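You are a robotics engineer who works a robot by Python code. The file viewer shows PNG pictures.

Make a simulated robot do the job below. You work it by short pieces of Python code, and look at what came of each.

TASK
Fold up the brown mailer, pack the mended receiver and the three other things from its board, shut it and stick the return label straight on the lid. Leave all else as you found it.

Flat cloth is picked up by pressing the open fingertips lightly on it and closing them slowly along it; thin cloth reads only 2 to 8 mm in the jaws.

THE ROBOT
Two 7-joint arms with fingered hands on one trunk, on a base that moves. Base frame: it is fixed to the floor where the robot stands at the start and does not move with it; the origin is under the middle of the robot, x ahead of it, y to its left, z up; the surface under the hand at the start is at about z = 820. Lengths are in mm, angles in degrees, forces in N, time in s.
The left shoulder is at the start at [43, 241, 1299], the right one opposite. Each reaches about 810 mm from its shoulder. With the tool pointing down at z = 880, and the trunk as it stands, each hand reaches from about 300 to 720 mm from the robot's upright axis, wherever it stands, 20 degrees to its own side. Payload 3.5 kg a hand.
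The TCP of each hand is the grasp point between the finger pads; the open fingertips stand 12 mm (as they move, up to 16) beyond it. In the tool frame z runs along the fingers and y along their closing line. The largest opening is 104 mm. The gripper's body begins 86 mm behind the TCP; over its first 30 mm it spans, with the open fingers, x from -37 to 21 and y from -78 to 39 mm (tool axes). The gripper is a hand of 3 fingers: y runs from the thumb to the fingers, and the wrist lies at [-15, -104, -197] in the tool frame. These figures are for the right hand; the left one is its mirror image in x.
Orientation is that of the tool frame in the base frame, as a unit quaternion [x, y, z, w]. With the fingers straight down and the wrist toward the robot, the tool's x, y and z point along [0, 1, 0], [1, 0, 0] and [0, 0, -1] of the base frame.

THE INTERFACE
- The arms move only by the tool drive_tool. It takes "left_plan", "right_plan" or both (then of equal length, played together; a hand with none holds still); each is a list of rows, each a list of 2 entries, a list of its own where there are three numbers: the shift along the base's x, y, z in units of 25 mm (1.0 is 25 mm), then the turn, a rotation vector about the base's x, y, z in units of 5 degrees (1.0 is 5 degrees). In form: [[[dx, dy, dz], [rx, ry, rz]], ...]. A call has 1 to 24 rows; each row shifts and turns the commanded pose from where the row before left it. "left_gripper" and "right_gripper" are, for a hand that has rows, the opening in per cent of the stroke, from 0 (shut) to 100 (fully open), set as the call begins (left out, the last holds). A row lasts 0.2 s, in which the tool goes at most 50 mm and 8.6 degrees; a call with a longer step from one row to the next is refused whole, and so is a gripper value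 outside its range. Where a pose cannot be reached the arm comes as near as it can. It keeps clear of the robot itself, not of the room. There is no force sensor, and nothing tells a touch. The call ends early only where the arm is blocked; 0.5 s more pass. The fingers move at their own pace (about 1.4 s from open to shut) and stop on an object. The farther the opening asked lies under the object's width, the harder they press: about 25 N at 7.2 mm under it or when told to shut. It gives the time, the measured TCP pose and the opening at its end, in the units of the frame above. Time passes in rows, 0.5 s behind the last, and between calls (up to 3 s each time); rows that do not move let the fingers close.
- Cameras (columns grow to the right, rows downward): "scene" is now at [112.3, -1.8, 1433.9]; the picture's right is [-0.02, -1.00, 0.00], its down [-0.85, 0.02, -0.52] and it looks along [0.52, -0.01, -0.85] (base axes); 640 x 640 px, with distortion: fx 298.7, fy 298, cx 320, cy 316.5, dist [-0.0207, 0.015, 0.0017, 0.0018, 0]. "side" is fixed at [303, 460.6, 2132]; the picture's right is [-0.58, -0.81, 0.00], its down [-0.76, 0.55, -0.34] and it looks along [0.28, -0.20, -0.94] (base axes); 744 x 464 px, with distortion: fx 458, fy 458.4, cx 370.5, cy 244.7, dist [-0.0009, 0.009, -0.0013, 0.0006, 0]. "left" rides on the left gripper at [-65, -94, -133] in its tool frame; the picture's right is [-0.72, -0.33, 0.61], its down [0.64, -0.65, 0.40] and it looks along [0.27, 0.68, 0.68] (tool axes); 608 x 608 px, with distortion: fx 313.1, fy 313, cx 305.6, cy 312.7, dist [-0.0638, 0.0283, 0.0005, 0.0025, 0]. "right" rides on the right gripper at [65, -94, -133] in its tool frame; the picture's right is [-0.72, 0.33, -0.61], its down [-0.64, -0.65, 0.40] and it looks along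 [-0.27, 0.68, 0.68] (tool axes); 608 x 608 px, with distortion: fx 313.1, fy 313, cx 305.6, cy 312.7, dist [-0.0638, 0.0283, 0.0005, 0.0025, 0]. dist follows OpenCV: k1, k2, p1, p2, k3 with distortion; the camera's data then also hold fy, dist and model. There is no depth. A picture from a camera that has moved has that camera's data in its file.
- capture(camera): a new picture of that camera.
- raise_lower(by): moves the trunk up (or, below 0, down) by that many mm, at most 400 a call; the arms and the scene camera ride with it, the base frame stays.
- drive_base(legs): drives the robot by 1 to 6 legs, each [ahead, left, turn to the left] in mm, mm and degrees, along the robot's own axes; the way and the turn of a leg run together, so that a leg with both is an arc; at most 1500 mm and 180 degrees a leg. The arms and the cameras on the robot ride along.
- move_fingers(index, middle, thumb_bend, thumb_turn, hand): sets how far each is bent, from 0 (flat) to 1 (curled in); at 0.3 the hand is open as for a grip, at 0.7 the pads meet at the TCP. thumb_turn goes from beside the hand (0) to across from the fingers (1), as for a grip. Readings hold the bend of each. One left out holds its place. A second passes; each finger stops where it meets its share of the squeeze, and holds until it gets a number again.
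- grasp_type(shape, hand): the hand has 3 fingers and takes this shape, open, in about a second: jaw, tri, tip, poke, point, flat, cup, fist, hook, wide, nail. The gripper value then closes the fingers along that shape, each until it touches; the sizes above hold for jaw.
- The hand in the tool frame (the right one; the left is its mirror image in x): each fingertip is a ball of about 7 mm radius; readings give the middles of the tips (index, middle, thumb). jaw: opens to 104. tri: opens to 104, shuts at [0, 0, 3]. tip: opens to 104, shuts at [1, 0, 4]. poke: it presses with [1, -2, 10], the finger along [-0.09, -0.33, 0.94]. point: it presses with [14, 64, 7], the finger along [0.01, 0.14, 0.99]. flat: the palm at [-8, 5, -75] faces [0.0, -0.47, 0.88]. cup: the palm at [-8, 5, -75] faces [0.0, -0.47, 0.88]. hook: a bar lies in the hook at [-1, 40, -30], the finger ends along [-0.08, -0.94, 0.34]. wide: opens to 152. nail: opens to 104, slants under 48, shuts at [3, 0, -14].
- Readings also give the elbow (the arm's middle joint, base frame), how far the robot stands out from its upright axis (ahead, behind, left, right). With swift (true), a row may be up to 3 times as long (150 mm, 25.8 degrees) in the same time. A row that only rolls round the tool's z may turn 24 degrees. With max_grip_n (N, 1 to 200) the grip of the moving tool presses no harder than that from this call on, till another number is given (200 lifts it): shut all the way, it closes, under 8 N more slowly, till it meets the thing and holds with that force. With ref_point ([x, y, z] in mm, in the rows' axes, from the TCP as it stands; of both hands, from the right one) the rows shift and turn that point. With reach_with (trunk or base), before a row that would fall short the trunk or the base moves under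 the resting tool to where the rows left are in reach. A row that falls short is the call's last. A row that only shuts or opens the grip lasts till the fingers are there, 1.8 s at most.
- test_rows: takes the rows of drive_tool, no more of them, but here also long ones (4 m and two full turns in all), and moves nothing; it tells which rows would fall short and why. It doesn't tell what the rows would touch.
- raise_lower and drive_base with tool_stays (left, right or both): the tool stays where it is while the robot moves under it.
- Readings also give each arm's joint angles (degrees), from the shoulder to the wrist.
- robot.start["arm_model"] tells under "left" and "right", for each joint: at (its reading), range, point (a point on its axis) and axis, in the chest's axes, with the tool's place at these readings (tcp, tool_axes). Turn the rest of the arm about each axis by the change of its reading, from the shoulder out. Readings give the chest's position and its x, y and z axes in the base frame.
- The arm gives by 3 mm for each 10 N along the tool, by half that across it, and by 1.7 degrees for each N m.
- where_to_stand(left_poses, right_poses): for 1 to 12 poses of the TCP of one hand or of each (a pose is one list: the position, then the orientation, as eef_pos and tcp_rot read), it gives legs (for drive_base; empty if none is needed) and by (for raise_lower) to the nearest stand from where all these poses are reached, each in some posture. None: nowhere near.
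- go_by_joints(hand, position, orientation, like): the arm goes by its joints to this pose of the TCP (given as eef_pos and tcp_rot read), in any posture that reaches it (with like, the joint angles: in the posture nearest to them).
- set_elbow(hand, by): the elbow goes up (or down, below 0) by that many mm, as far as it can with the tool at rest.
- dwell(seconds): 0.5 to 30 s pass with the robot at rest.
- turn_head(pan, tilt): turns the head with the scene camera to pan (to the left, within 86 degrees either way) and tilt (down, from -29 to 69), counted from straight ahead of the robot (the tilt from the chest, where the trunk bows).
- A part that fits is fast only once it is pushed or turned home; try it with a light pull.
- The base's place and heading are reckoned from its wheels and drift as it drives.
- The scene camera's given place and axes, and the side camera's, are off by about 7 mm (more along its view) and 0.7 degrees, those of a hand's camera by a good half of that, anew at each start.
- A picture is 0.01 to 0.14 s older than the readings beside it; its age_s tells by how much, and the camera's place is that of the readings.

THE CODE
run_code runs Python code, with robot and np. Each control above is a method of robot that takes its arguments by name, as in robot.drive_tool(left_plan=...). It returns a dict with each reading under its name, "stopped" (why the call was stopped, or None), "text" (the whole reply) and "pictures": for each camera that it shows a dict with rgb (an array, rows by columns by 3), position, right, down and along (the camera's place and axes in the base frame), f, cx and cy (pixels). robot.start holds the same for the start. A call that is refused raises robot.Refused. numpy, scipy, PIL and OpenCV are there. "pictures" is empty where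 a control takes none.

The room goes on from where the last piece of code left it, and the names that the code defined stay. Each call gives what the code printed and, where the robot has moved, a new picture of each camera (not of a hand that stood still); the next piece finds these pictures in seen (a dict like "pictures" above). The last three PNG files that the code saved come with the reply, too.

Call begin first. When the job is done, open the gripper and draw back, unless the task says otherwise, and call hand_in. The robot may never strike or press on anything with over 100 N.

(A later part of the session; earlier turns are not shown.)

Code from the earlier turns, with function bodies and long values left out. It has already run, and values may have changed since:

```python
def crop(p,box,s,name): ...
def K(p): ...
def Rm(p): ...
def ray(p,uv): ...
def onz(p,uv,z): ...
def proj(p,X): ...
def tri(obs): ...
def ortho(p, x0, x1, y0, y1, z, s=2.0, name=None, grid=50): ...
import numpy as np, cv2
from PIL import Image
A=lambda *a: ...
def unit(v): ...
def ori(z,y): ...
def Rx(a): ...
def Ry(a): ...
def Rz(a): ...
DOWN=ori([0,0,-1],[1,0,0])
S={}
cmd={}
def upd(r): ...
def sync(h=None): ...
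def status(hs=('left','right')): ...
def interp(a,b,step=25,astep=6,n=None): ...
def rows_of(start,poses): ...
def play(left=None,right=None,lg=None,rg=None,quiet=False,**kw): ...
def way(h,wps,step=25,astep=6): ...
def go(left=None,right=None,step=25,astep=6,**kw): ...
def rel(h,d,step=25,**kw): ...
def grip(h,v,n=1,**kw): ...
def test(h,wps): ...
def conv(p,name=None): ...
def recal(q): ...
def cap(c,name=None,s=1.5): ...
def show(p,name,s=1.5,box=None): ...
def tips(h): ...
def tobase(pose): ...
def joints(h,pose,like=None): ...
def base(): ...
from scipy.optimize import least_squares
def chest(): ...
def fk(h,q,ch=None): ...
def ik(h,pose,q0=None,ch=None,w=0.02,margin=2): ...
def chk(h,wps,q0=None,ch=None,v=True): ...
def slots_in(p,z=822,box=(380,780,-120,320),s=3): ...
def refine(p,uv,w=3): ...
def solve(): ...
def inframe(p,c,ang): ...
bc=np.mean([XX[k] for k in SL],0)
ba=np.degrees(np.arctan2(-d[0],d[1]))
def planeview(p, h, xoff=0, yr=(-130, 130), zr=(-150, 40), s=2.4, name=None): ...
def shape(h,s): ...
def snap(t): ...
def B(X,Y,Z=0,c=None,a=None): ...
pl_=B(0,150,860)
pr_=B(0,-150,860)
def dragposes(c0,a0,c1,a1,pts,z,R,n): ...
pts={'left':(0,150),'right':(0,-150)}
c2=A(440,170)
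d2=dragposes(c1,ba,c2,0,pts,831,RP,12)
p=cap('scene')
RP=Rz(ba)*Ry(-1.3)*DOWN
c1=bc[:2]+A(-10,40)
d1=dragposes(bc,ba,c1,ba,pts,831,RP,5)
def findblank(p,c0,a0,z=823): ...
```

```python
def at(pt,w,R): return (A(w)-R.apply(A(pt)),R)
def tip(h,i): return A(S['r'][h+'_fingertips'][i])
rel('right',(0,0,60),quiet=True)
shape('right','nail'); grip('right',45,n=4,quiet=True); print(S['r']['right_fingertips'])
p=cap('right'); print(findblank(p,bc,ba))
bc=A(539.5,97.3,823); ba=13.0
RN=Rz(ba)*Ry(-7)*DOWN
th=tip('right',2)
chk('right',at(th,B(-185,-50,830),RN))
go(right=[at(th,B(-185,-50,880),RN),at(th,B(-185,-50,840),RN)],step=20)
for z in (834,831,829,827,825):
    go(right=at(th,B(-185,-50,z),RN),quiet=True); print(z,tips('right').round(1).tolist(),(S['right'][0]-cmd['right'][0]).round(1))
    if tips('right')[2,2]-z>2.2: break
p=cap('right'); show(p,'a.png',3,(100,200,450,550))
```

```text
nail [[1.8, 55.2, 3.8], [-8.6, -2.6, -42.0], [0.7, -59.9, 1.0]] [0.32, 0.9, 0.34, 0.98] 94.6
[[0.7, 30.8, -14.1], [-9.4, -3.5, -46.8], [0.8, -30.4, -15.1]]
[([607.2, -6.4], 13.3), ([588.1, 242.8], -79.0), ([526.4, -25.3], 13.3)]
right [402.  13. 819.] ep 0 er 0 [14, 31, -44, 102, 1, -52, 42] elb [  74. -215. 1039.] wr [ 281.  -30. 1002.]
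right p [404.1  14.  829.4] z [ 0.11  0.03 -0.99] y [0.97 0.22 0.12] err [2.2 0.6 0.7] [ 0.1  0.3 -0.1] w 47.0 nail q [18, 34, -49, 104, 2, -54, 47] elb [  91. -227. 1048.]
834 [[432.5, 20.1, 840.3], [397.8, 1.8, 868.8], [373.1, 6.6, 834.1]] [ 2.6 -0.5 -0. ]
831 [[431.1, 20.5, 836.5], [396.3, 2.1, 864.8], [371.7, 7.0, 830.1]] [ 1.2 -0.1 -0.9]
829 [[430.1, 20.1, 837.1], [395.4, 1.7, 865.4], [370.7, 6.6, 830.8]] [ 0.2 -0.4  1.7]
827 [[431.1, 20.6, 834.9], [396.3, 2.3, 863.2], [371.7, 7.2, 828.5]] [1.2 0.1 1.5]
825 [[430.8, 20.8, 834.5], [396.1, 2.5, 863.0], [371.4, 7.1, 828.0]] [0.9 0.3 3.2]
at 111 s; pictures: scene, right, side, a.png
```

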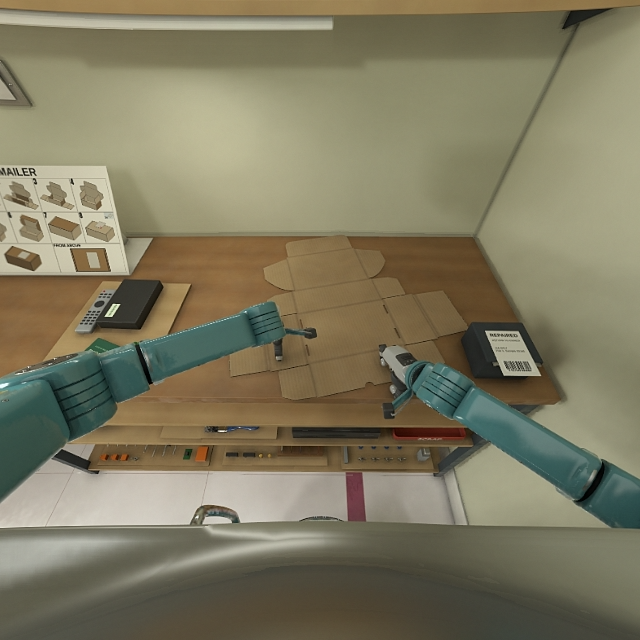

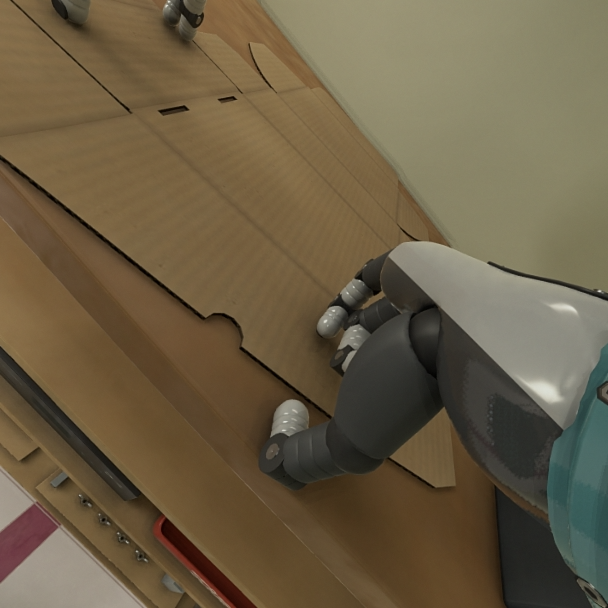

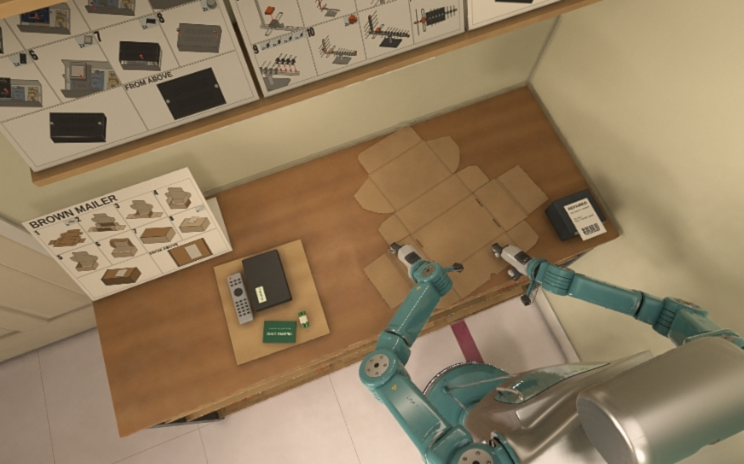

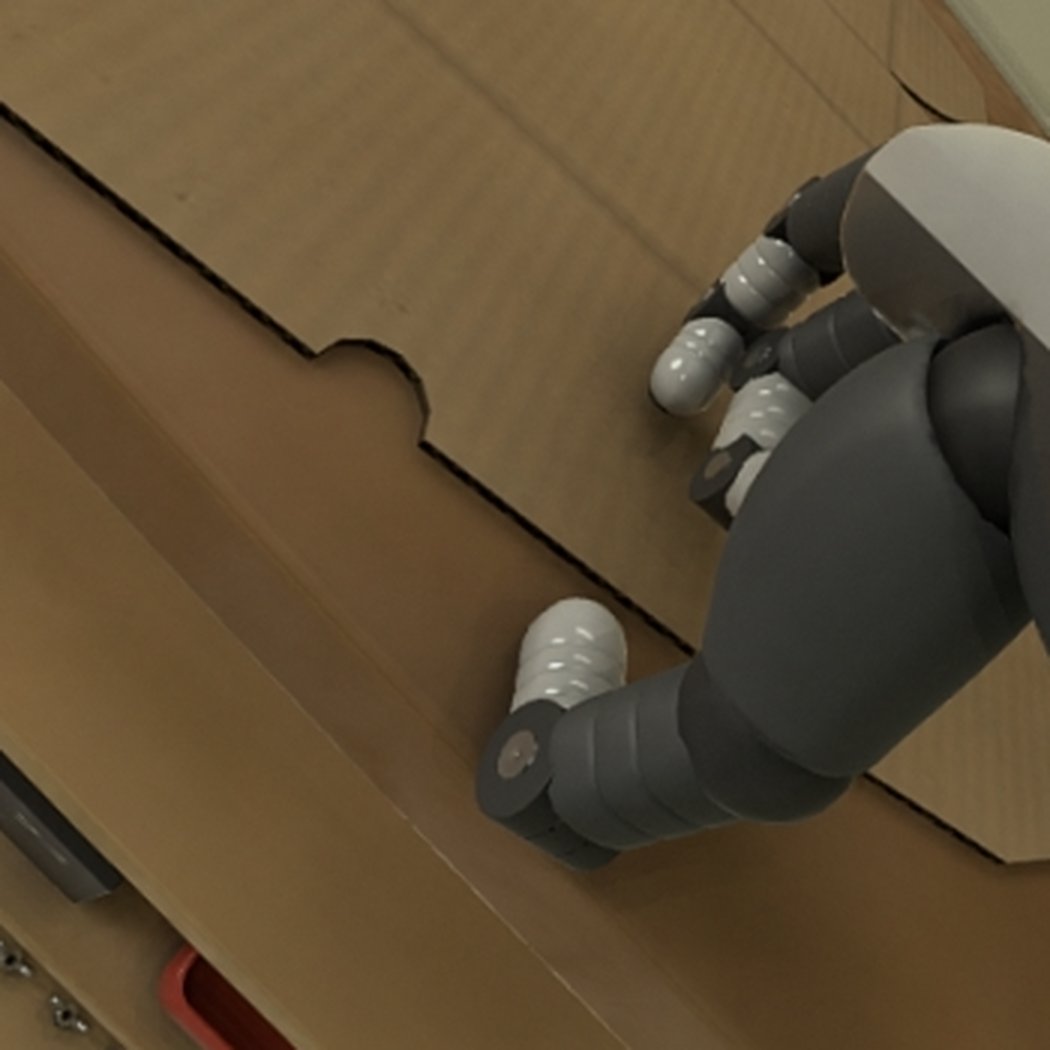

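```python
ims=[]
for X in (-175,-171,-167,-163):
    go(right=at(th,B(X,-50,826.5),RN),step=4,quiet=True); print(X,tips('right').round(1).tolist(),(S['right'][0]-cmd['right'][0]).round(1),tip('right',2))
    p=cap('right'); ims.append(p['rgb'][290:490,190:390])
show(np.vstack([np.hstack(ims[:2]),np.hstack(ims[2:])]),'a.png',3)
print(findblank(p,bc,ba))
```

```text
-175 [[440.8, 22.9, 834.4], [406.1, 4.6, 862.9], [380.4, 10.0, 826.4]] [1.1 0.1 1.6] [  1.7 -31.4 -13.4]
-171 [[445.3, 24.3, 832.9], [410.6, 6.1, 861.5], [385.3, 11.5, 826.3]] [1.7 0.7 0.2] [  1.5 -30.9 -14.5]
-167 [[447.6, 23.3, 834.6], [412.9, 5.1, 863.1], [387.2, 9.2, 828.6]] [ 0.1 -1.3  1.8] [  0.3 -31.5 -15.4]
-163 [[452.6, 25.2, 835.0], [417.9, 7.1, 863.5], [392.1, 12.0, 828.5]] [ 1.2 -0.3  2.2] [  1.2 -31.4 -14.8]
[([644.9, 17.1], -7.0), ([554.3, 222.6], 14.9), ([474.1, 201.0], 15.0)]
at 116 s; pictures: scene, right, side, a.png
```

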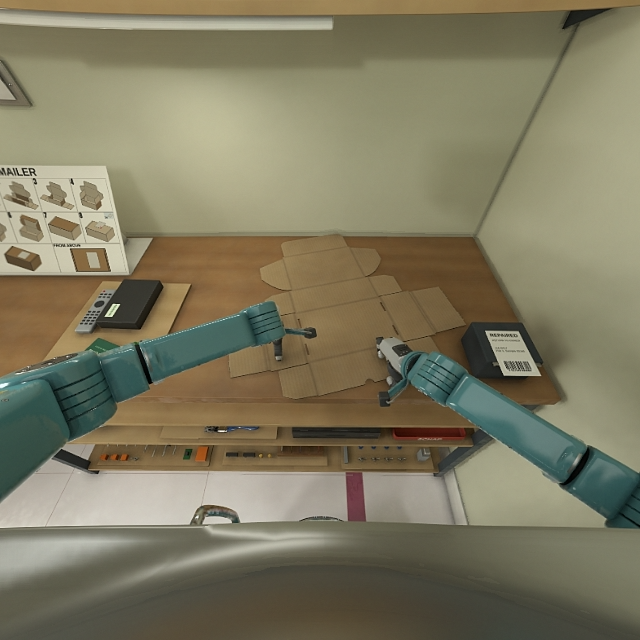

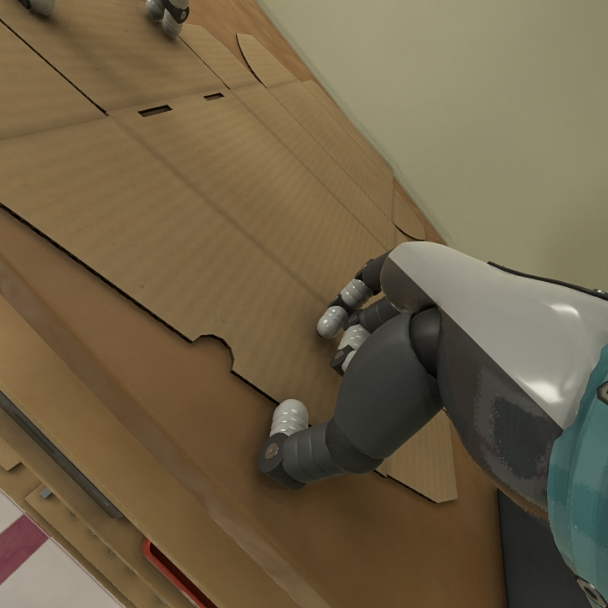

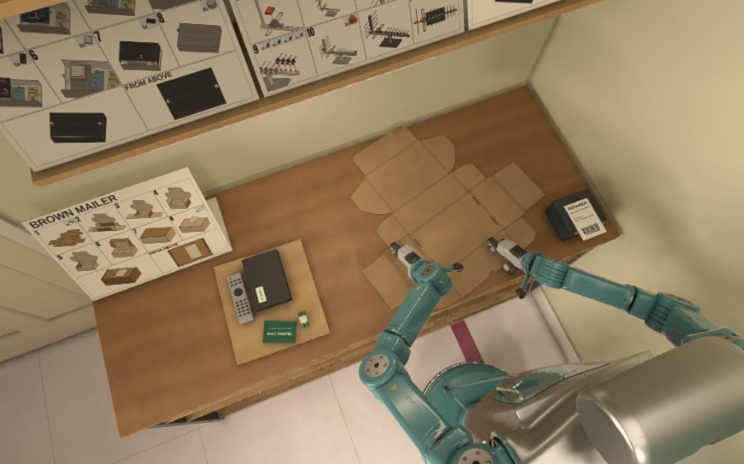

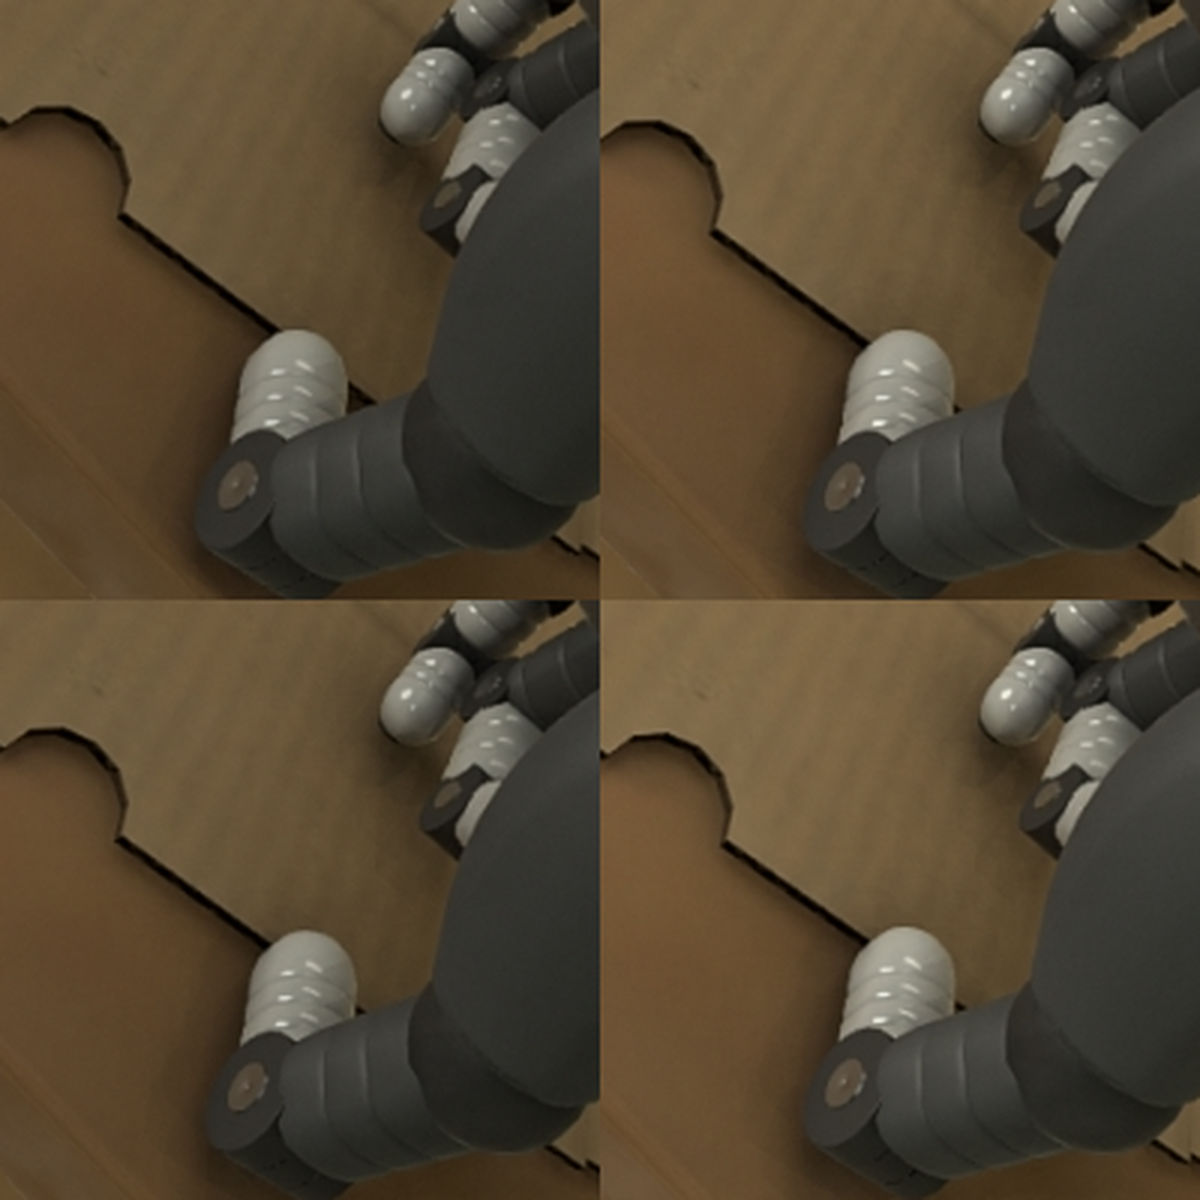

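```python
ims=[]
rel('left',(0,0,-3),quiet=True)
for X,z in ((-161,829),(-160,833),(-159,838),(-156,843)):
    go(right=at(th,B(X,-50,z),RN),step=3,quiet=True); print(X,tips('right').round(1).tolist(),(S['right'][0]-cmd['right'][0]).round(1),tip('right',2))
    p=cap('right'); ims.append(p['rgb'][290:490,190:390])
show(np.vstack([np.hstack(ims[:2]),np.hstack(ims[2:])]),'a.png',3)
print(findblank(p,bc,ba))
```

```text
-161 [[452.8, 27.1, 834.7], [418.0, 8.8, 863.1], [392.6, 14.0, 827.5]] [-0.5  1.1 -0.7] [  1.4 -31.2 -14.3]
-160 [[454.5, 26.2, 840.1], [419.6, 7.8, 868.3], [395.3, 12.2, 833.6]] [0.3 0.  0.6] [  0.3 -30.3 -15.1]
-159 [[455.9, 26.0, 843.8], [421.1, 7.7, 872.0], [396.8, 12.0, 837.3]] [ 0.8 -0.4 -0.7] [  0.3 -30.3 -15.1]
-156 [[461.1, 26.7, 849.8], [426.3, 8.3, 878.0], [402.0, 12.7, 843.3]] [ 3.1 -0.4  0.3] [  0.3 -30.3 -15.1]
[([704.9, 12.4], -6.7), ([557.3, 222.0], 15.7), ([477.2, 199.7], 15.5)]
at 123 s; pictures: scene, right, side, a.png
```

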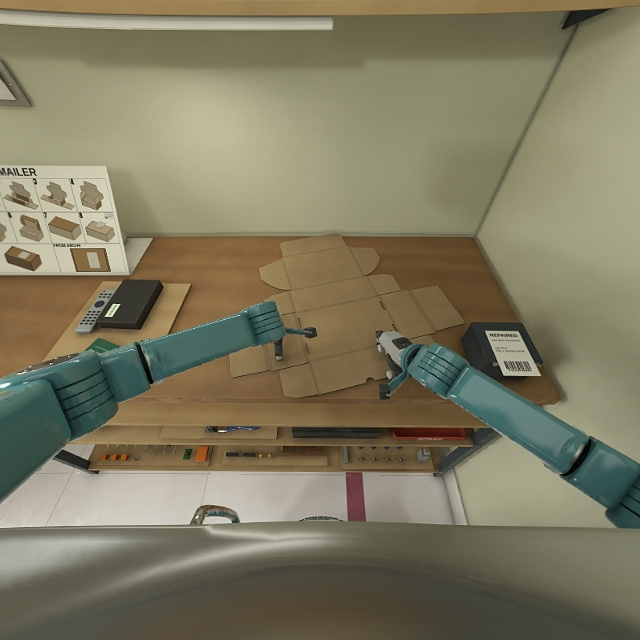

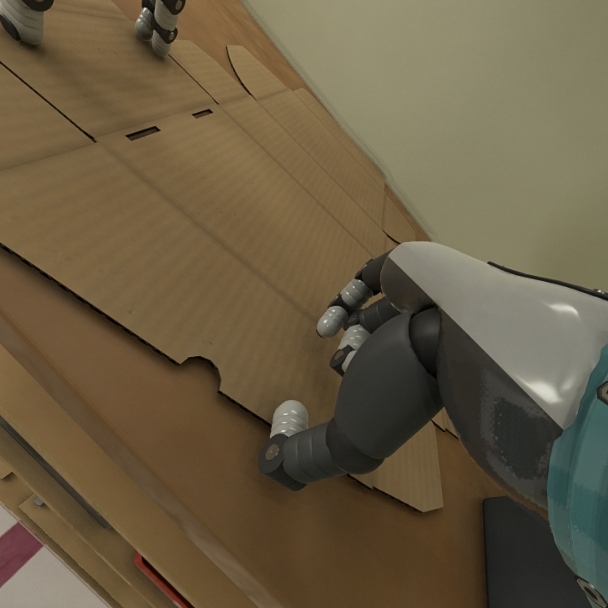

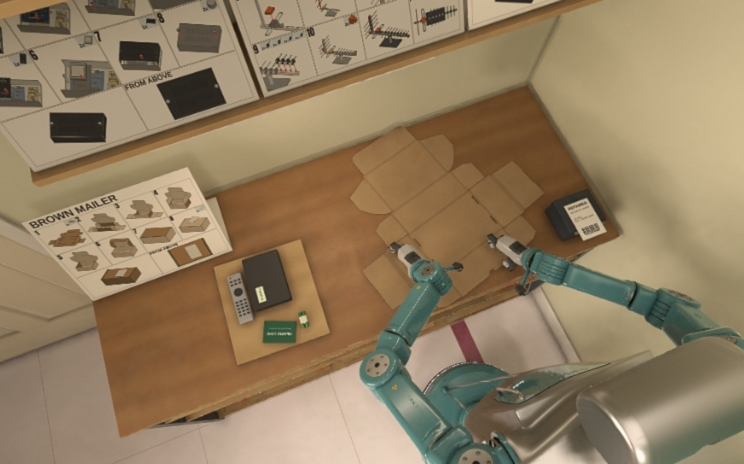

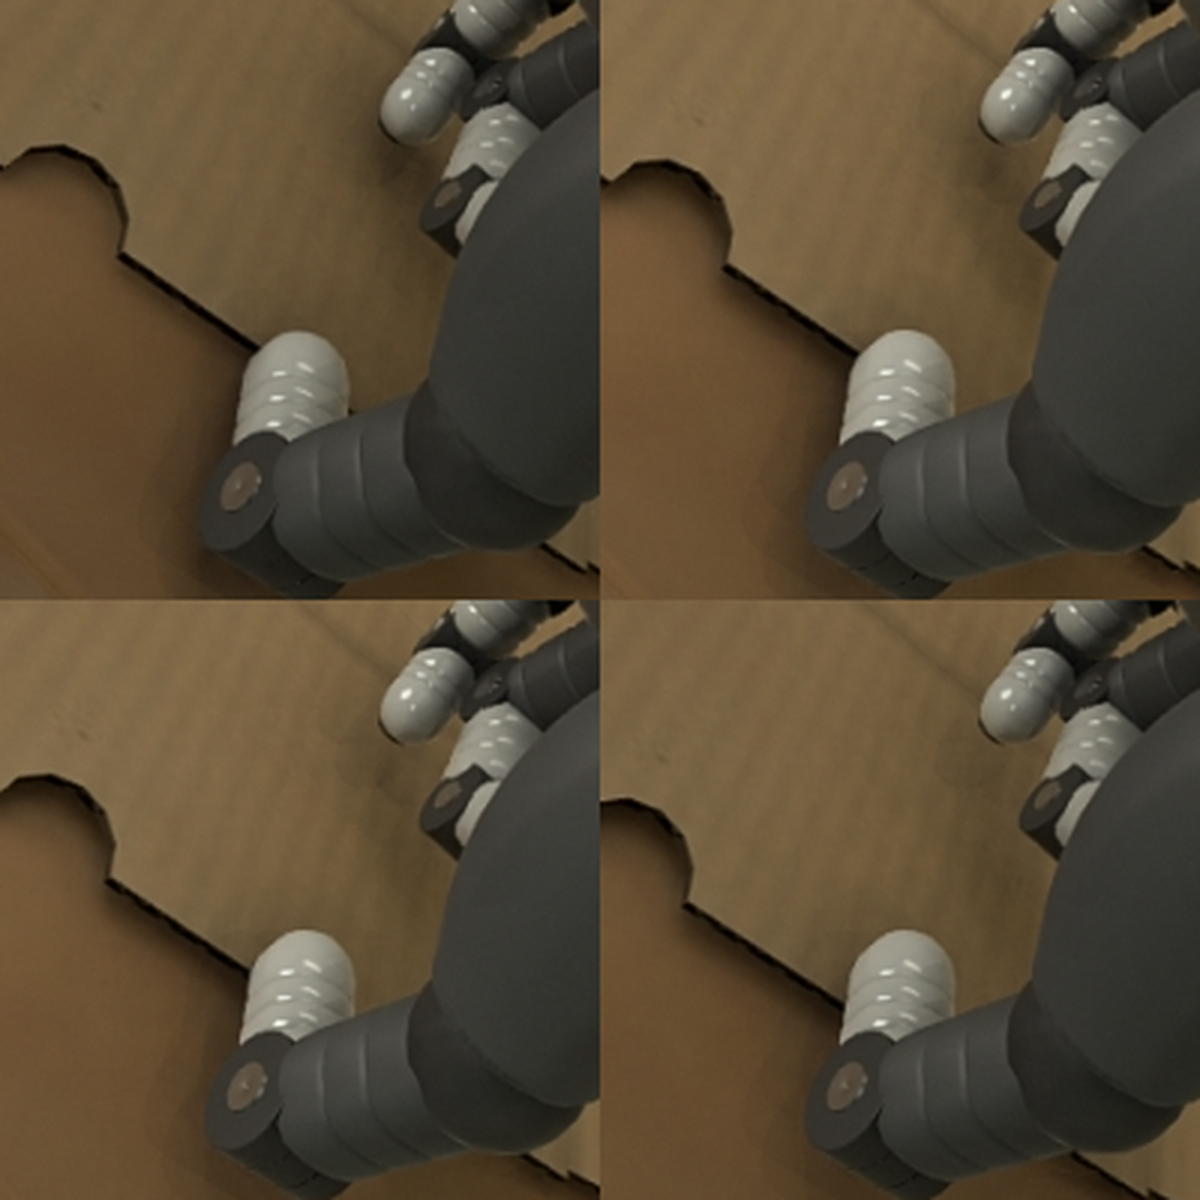

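```python
lib3=r'''
ZT=821.5  # mid-plane of the board on the bench
def mir(P): return [(x,-y) for x,y in P]
notch=[(-166.5+10*np.sin(t),10.5*np.cos(t)) for t in np.linspace(0,np.pi,7)]
PAN={}
def addp(n,par,a,b,poly): PAN[n]=dict(par=par,a=A(a[0],a[1],0),b=A(b[0],b[1],0),poly=np.c_[A(poly),np.zeros(len(poly))])
addp('base',None,(0,0),(0,1),[(-78.5,123),(78.5,123),(78.5,-123),(-78.5,-123)])
addp('F','base',(-78.5,-1),(-78.5,1),[(-78.5,120),(-166.5,120)]+notch+[(-166.5,-120),(-78.5,-120)])
addp('K','base',(78.5,1),(78.5,-1),[(78.5,119.5),(165.5,119.5),(165.5,-119.5),(78.5,-119.5)])
addp('L','K',(165.5,1),(165.5,-1),[(165.5,111.5),(319.5,111.5),(319.5,-111.5),(165.5,-111.5)])
addp('T','L',(319.5,1),(319.5,-1),[(319.5,107),(380,107),(393,101),(399,87),(399,-87),(393,-101),(380,-107),(319.5,-107)])
for s_,n_ in ((1,'l'),(-1,'r')):
    m=(lambda P:P) if s_>0 else mir
    def hp(Y): return ((-s_,s_*Y),(s_,s_*Y))
    addp('eF'+n_,'F',*hp(120),m([(-82,120),(-82,191),(-86,194),(-149,194),(-161,170),(-164,120)]))
    addp('eK'+n_,'K',*hp(119.5),m([(82,119.5),(82,191),(86,194),(148,194),(160,170),(163,119.5)]))
    addp('S'+n_,'base',*hp(123),m([(-80,123),(-80,211),(80,211),(80,123)]))
    addp('P'+n_,'S'+n_,*hp(211),m([(-76,211),(-76,217.5),(76,217.5),(76,211)]))
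    addp('I'+n_,'P'+n_,*hp(217.5),m([(-76,217.5),(-73,302.5),(73,302.5),(76,217.5)]))
    addp('W'+n_,'L',*hp(111.5),m([(169,111.5),(171,126),(180,143),(200,164),(234,190),(286,190),(313,111.5)]))
M=dict(x=541.,y=97.,a=15.5,z=ZT,rx=0.,ry=0.); M.update({k:0. for k in PAN if k!='base'})
def frames(M):
    F={'base':((Rz(M['a'])*Ry(M['ry'])*Rx(M['rx'])).as_matrix(),A(M['x'],M['y'],M['z']))}
    for n,p in PAN.items():
        if p['par'] is None: continue
        R0,t0=F[p['par']]; R=cv2.Rodrigues(unit(p['b']-p['a'])*np.radians(M[n]))[0]
        F[n]=(R0@R, t0+R0@(p['a']-R@p['a']))
    return F
def W(n,X,Y,Z=0,m=None,**kw):
    m=dict(M if m is None else m); m.update(kw); R,t=frames(m)[n]; return R@A(X,Y,Z)+t
SLOTS=[[(sx*25,sy*114.3,1.4),(sx*58,sy*114.3,1.4),(sx*58,sy*119,1.4),(sx*25,sy*119,1.4)] for sx in (1,-1) for sy in (1,-1)]
def overlay(p,name=None,s=2,box=None,m=None,only=None,pts=None):
    m=M if m is None else m; F=frames(m)
    h,w=p['rgb'].shape[:2]; box=box or (0,0,w,h)
    im=np.array(Image.fromarray(p['rgb']).crop(box).resize((int((box[2]-box[0])*s),int((box[3]-box[1])*s)),Image.LANCZOS))
    def draw(P,col):
        for a,b in zip(P,np.roll(P,-1,0)):
            n=max(2,int(np.linalg.norm(b-a)/4)); Q=a+(b-a)*np.linspace(0,1,n)[:,None]
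            c=(Q-p['position'])@Rm(p).T; ok=(c[:,2]>10)&(np.hypot(c[:,0],c[:,1])<1.7*c[:,2])
            if not ok.any(): continue
            for u in (proj(p,Q[ok])+.5-A(box[:2]))*s: cv2.circle(im,(int(u[0]),int(u[1])),1,col,-1)
    for n,pp in PAN.items():
        if only and n not in only: continue
        R,t=F[n]; draw(pp['poly']@R.T+t,(0,255,255) if n[0] in 'bFKL' else (255,60,255) if n[0] in 'eWT' else (80,255,80))
    R,t=F['base']
    for q in SLOTS: draw(A(q)@R.T+t,(255,0,0))
    if pts is not None:
        for u in (proj(p,pts)+.5-A(box[:2]))*s: cv2.drawMarker(im,(int(u[0]),int(u[1])),(255,255,0),cv2.MARKER_CROSS,10,1)
    if name: Image.fromarray(im).save(name)
    return im
def fit(obs,free,apply=True):
    # obs: (picture, panel, (X,Y[,Z]), uv)
    def f(x):
        m=dict(M); m.update(zip(free,x)); F=frames(m); e=[]
        for p,n,P,uv in obs:
            P=A(list(P)+[0]*(3-len(P))); e+=list(proj(p,F[n][0]@P+F[n][1])[0]-A(uv))
        return np.r_[e,0.002*(x-A([M[k] for k in free]))]
    s=least_squares(f,A([M[k] for k in free]))
    print({k:round(float(v),1) for k,v in zip(free,s.x)},'res',f(s.x)[:2*len(obs)].reshape(-1,2).round(1).tolist())
    if apply: M.update(zip(free,map(float,s.x)))
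'''
open('lib3.py','w').write(lib3); exec(lib3)
pR=cap('right'); pL=cap('left'); pS=cap('scene')
print(findblank(pL,bc,ba),findblank(pS,bc,ba))
fit([(pR,'base',(41.5,116.6,1.4),proj(pR,[557.3,222,823])[0]),(pR,'base',(-41.5,116.6,1.4),proj(pR,[477.2,199.7,823])[0]),(pR,'F',(-166.5,10.5),(180.5,363)),(pR,'F',(-166.5,-10.5),(219,391.5)),(pR,'eFr',(-149,-194),(442,508))],['x','y','a','F'])
overlay(pR,'a.png',2); overlay(pS,'b.png',4,(210,220,490,420))
```

```text
[([557.7, 225.2], 15.6), ([477.5, 202.8], 15.6)] [([621.4, -0.3], 16.1), ([570.9, 305.9], -63.8), ([560.1, 224.0], 16.1), ([544.3, -22.2], 17.2), ([534.8, 295.4], -67.9), ([477.1, 200.4], 15.9), ([461.2, -107.1], 54.7)]
{'x': 549.6, 'y': 99.5, 'a': 15.5, 'F': 2.1} res [[0.2, -0.7], [0.5, -1.2], [0.3, 1.8], [-0.4, -1.4], [0.7, 0.3]]
at 125 s; pictures: a.png, b.png
```

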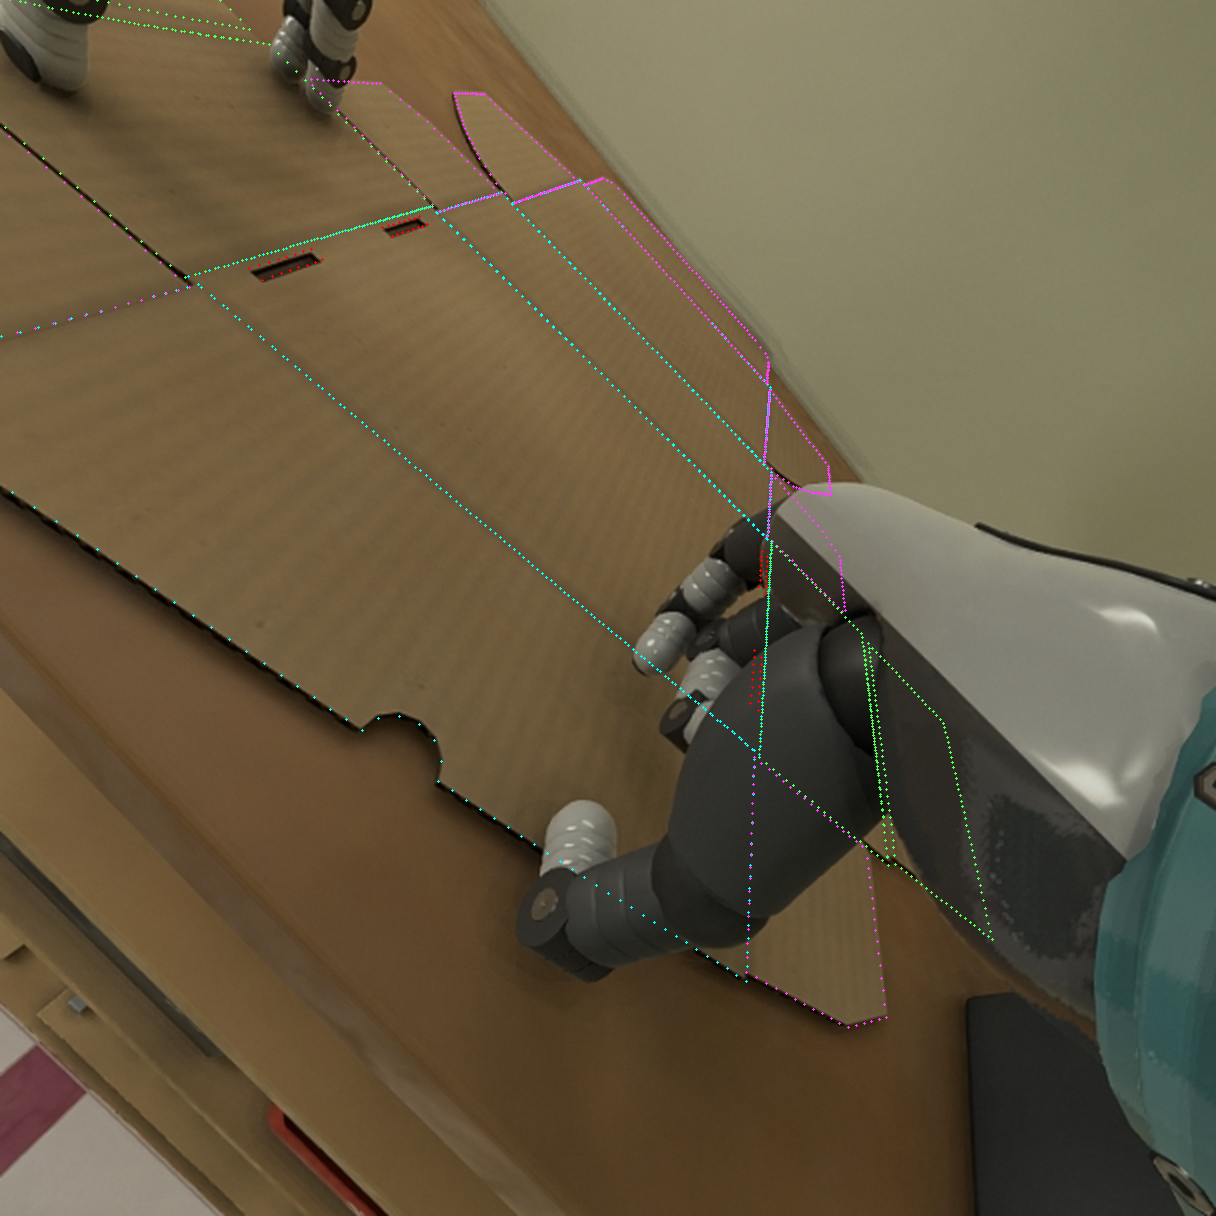

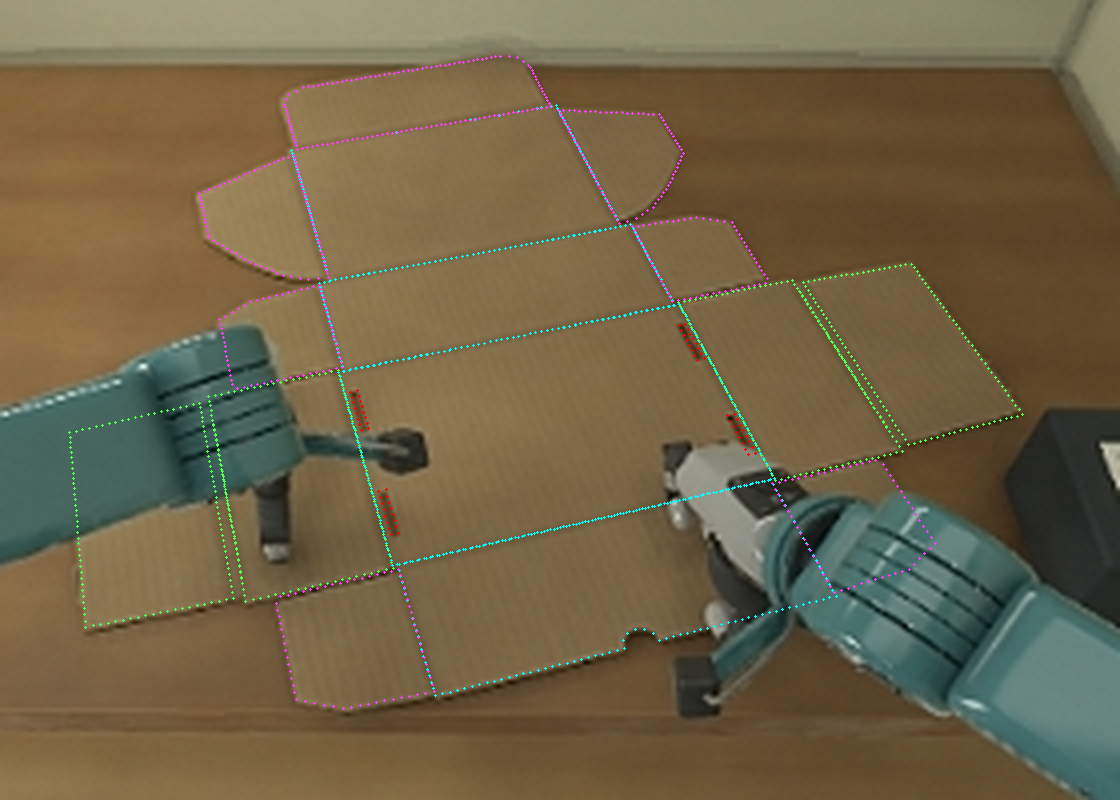

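```python
def BX(X,Y,z): return A(M['x'],M['y'],z)+Rz(M['a']).apply([X,Y,0])
def fingers(h,**kw):
    r=upd(robot.move_fingers(hand=h,**kw)); print(r[h+'_fingertips'],r[h+'_bend']); return r
go(right=at(th,BX(-185,-50,850),RN),quiet=True)
fingers('right',index=0.95); fingers('right',index=0.95)
th=tip('right',2)
RN=Rz(M['a'])*Ry(3)*DOWN
go(right=at(th,BX(-182,-40,838),RN),step=8)
go(right=at(th,BX(-182,-40,826.5),RN),step=4); print(tips('right').round(1))
ims=[]
for X,z in ((-175,826.5),(-171,826.5),(-169,826.5),(-169,831)):
    go(right=at(th,BX(X,-40,z),RN),step=3,quiet=True); print(X,tips('right').round(1).tolist(),(S['right'][0]-cmd['right'][0]).round(1),tip('right',2))
    p=cap('right'); ims.append(overlay(p,None,3,(190,290,390,490),only=['F']))
show(np.vstack([np.hstack(ims[:2]),np.hstack(ims[2:])]),'a.png',1)
print(findblank(p,bc,ba))
```

```text
[[6.5, 0.2, -28.6], [-9.4, -3.5, -46.8], [0.3, -30.3, -15.1]] [0.83, 0.93, 0.39, 1.0]
[[4.9, -12.3, -49.0], [-9.4, -3.5, -46.8], [0.3, -30.3, -15.1]] [0.95, 0.93, 0.39, 1.0]
right p [414.2  20.8 821.7] z [-0.05 -0.02 -1.  ] y [ 0.96  0.26 -0.05] err [0.8 0.8 0.4] [-0.2 -0.3 -0.1] w 24.7 fingers q [27, 31, -52, 97, 16, -60, 39] elb [ 129. -214. 1057.]
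right p [413.8  20.3 812.1] z [-0.04 -0.01 -1.  ] y [ 0.96  0.26 -0.05] err [0.5 0.3 2.3] [-0.  -0.4 -0.1] w 24.7 fingers q [26, 31, -53, 95, 16, -58, 39] elb [ 128. -211. 1055.]
[[402.8  22.5 861.6]
 [415.   11.  859. ]
 [385.1  12.9 828.7]]
-175 [[409.3, 24.6, 861.5], [421.5, 13.1, 858.9], [391.5, 15.0, 828.6]] [0.1 0.5 2.2] [  0.4 -30.4 -15.2]
-171 [[412.3, 25.8, 861.5], [424.5, 14.3, 858.8], [393.4, 15.9, 827.7]] [-1.   0.7  2.1] [  0.4 -31.4 -14.2]
-169 [[413.6, 25.5, 862.2], [425.7, 14.0, 859.5], [394.7, 15.5, 828.4]] [-1.6 -0.2  2.8] [  0.4 -31.4 -14.2]
-169 [[414.5, 25.0, 863.3], [426.7, 13.6, 860.6], [394.6, 15.6, 829.2]] [-0.6 -0.6 -0.6] [  1.2 -32.2 -13.9]
[([553.5, 221.6], 15.6), ([474.5, 199.4], 15.6)]
at 135 s; pictures: scene, right, side, a.png
```

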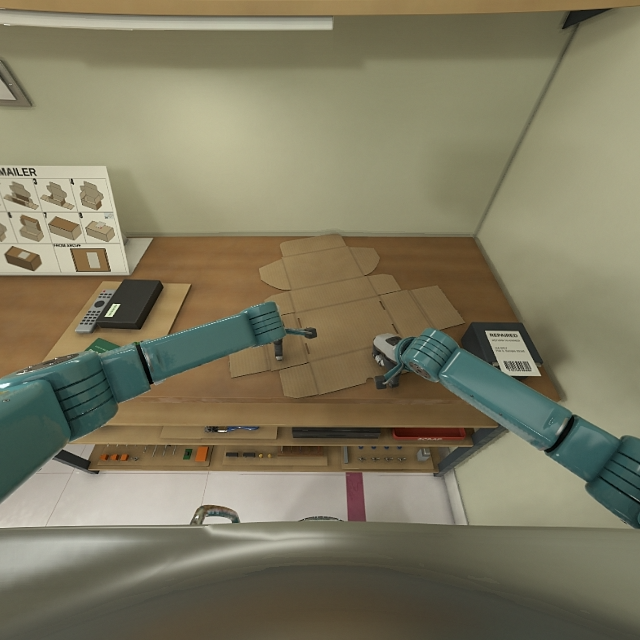

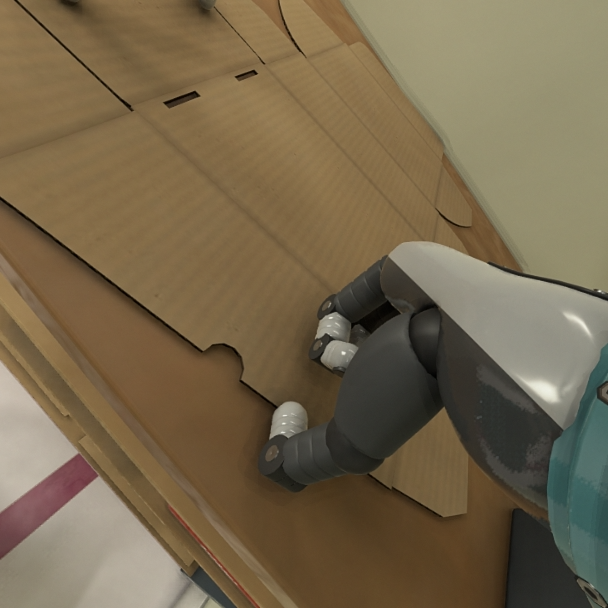

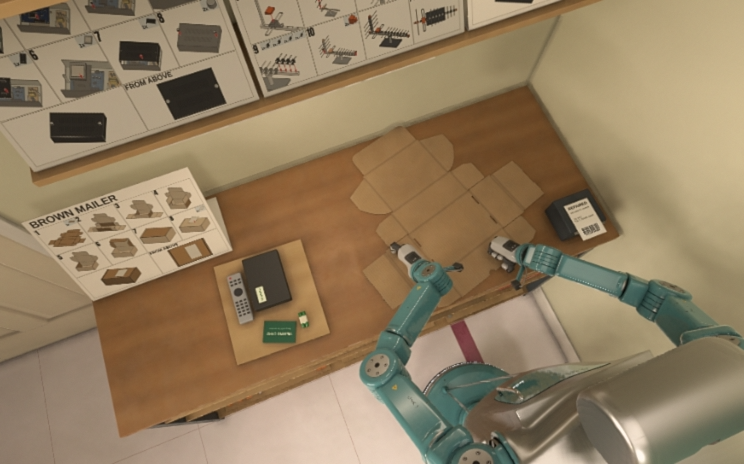

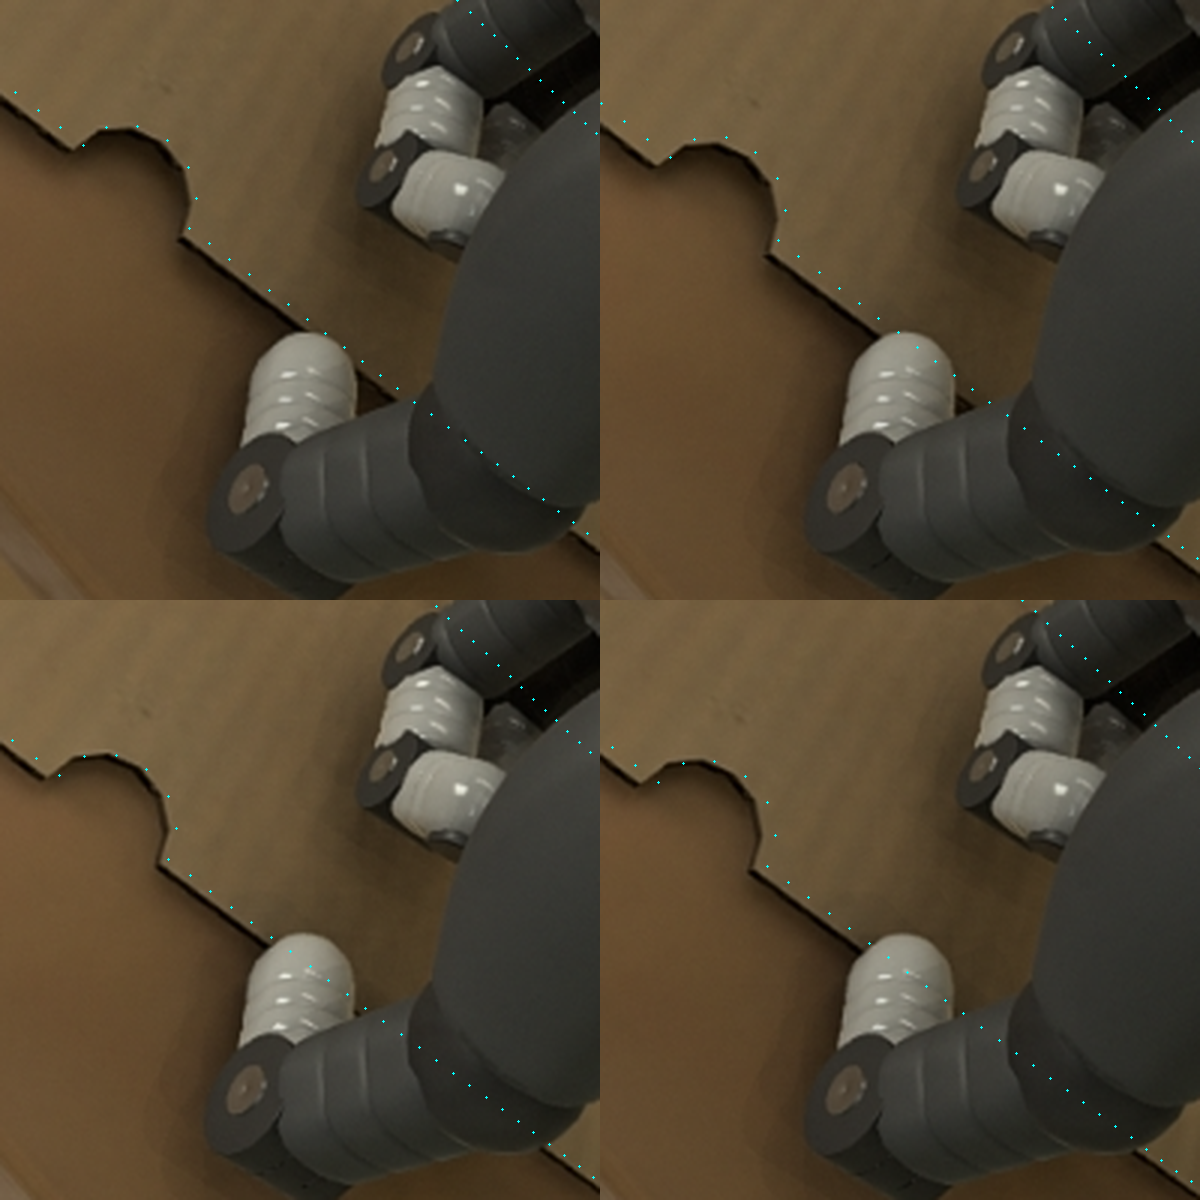

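```python
ims=[]
M.update(x=546.3,y=98.3,a=15.6,F=0)
for X,z in ((-166,834),(-165.5,838),(-165,843),(-164,849)):
    go(right=at(th,BX(X,-40,z),RN),step=3,quiet=True); print(X,tips('right').round(1).tolist(),(S['right'][0]-cmd['right'][0]).round(1),tip('right',2))
    p=cap('right'); ims.append(overlay(p,None,3,(190,290,390,490),only=['F']))
show(np.vstack([np.hstack(ims[:2]),np.hstack(ims[2:])]),'a.png',1)
print(findblank(p,bc,ba))
```

```text
-166 [[415.1, 25.1, 867.0], [427.3, 13.6, 864.4], [395.3, 15.7, 832.9]] [0.3 0.2 0.2] [  1.2 -32.2 -13.9]
-165.5 [[414.9, 27.0, 871.5], [427.1, 15.5, 868.9], [396.3, 17.0, 837.9]] [-0.3  2.   0.7] [  0.3 -31.3 -14.4]
-165 [[416.3, 25.1, 874.7], [428.5, 13.6, 872.1], [397.7, 15.0, 841.1]] [ 0.6 -0.1 -1.1] [  0.3 -31.3 -14.4]
-164 [[415.5, 25.6, 881.3], [427.7, 14.1, 878.7], [396.8, 15.5, 847.7]] [-1.2  0.2 -0.5] [  0.3 -31.3 -14.4]
[([555.4, 220.6], 15.6), ([475.6, 198.0], 15.7)]
at 140 s; pictures: scene, right, side, a.png
```

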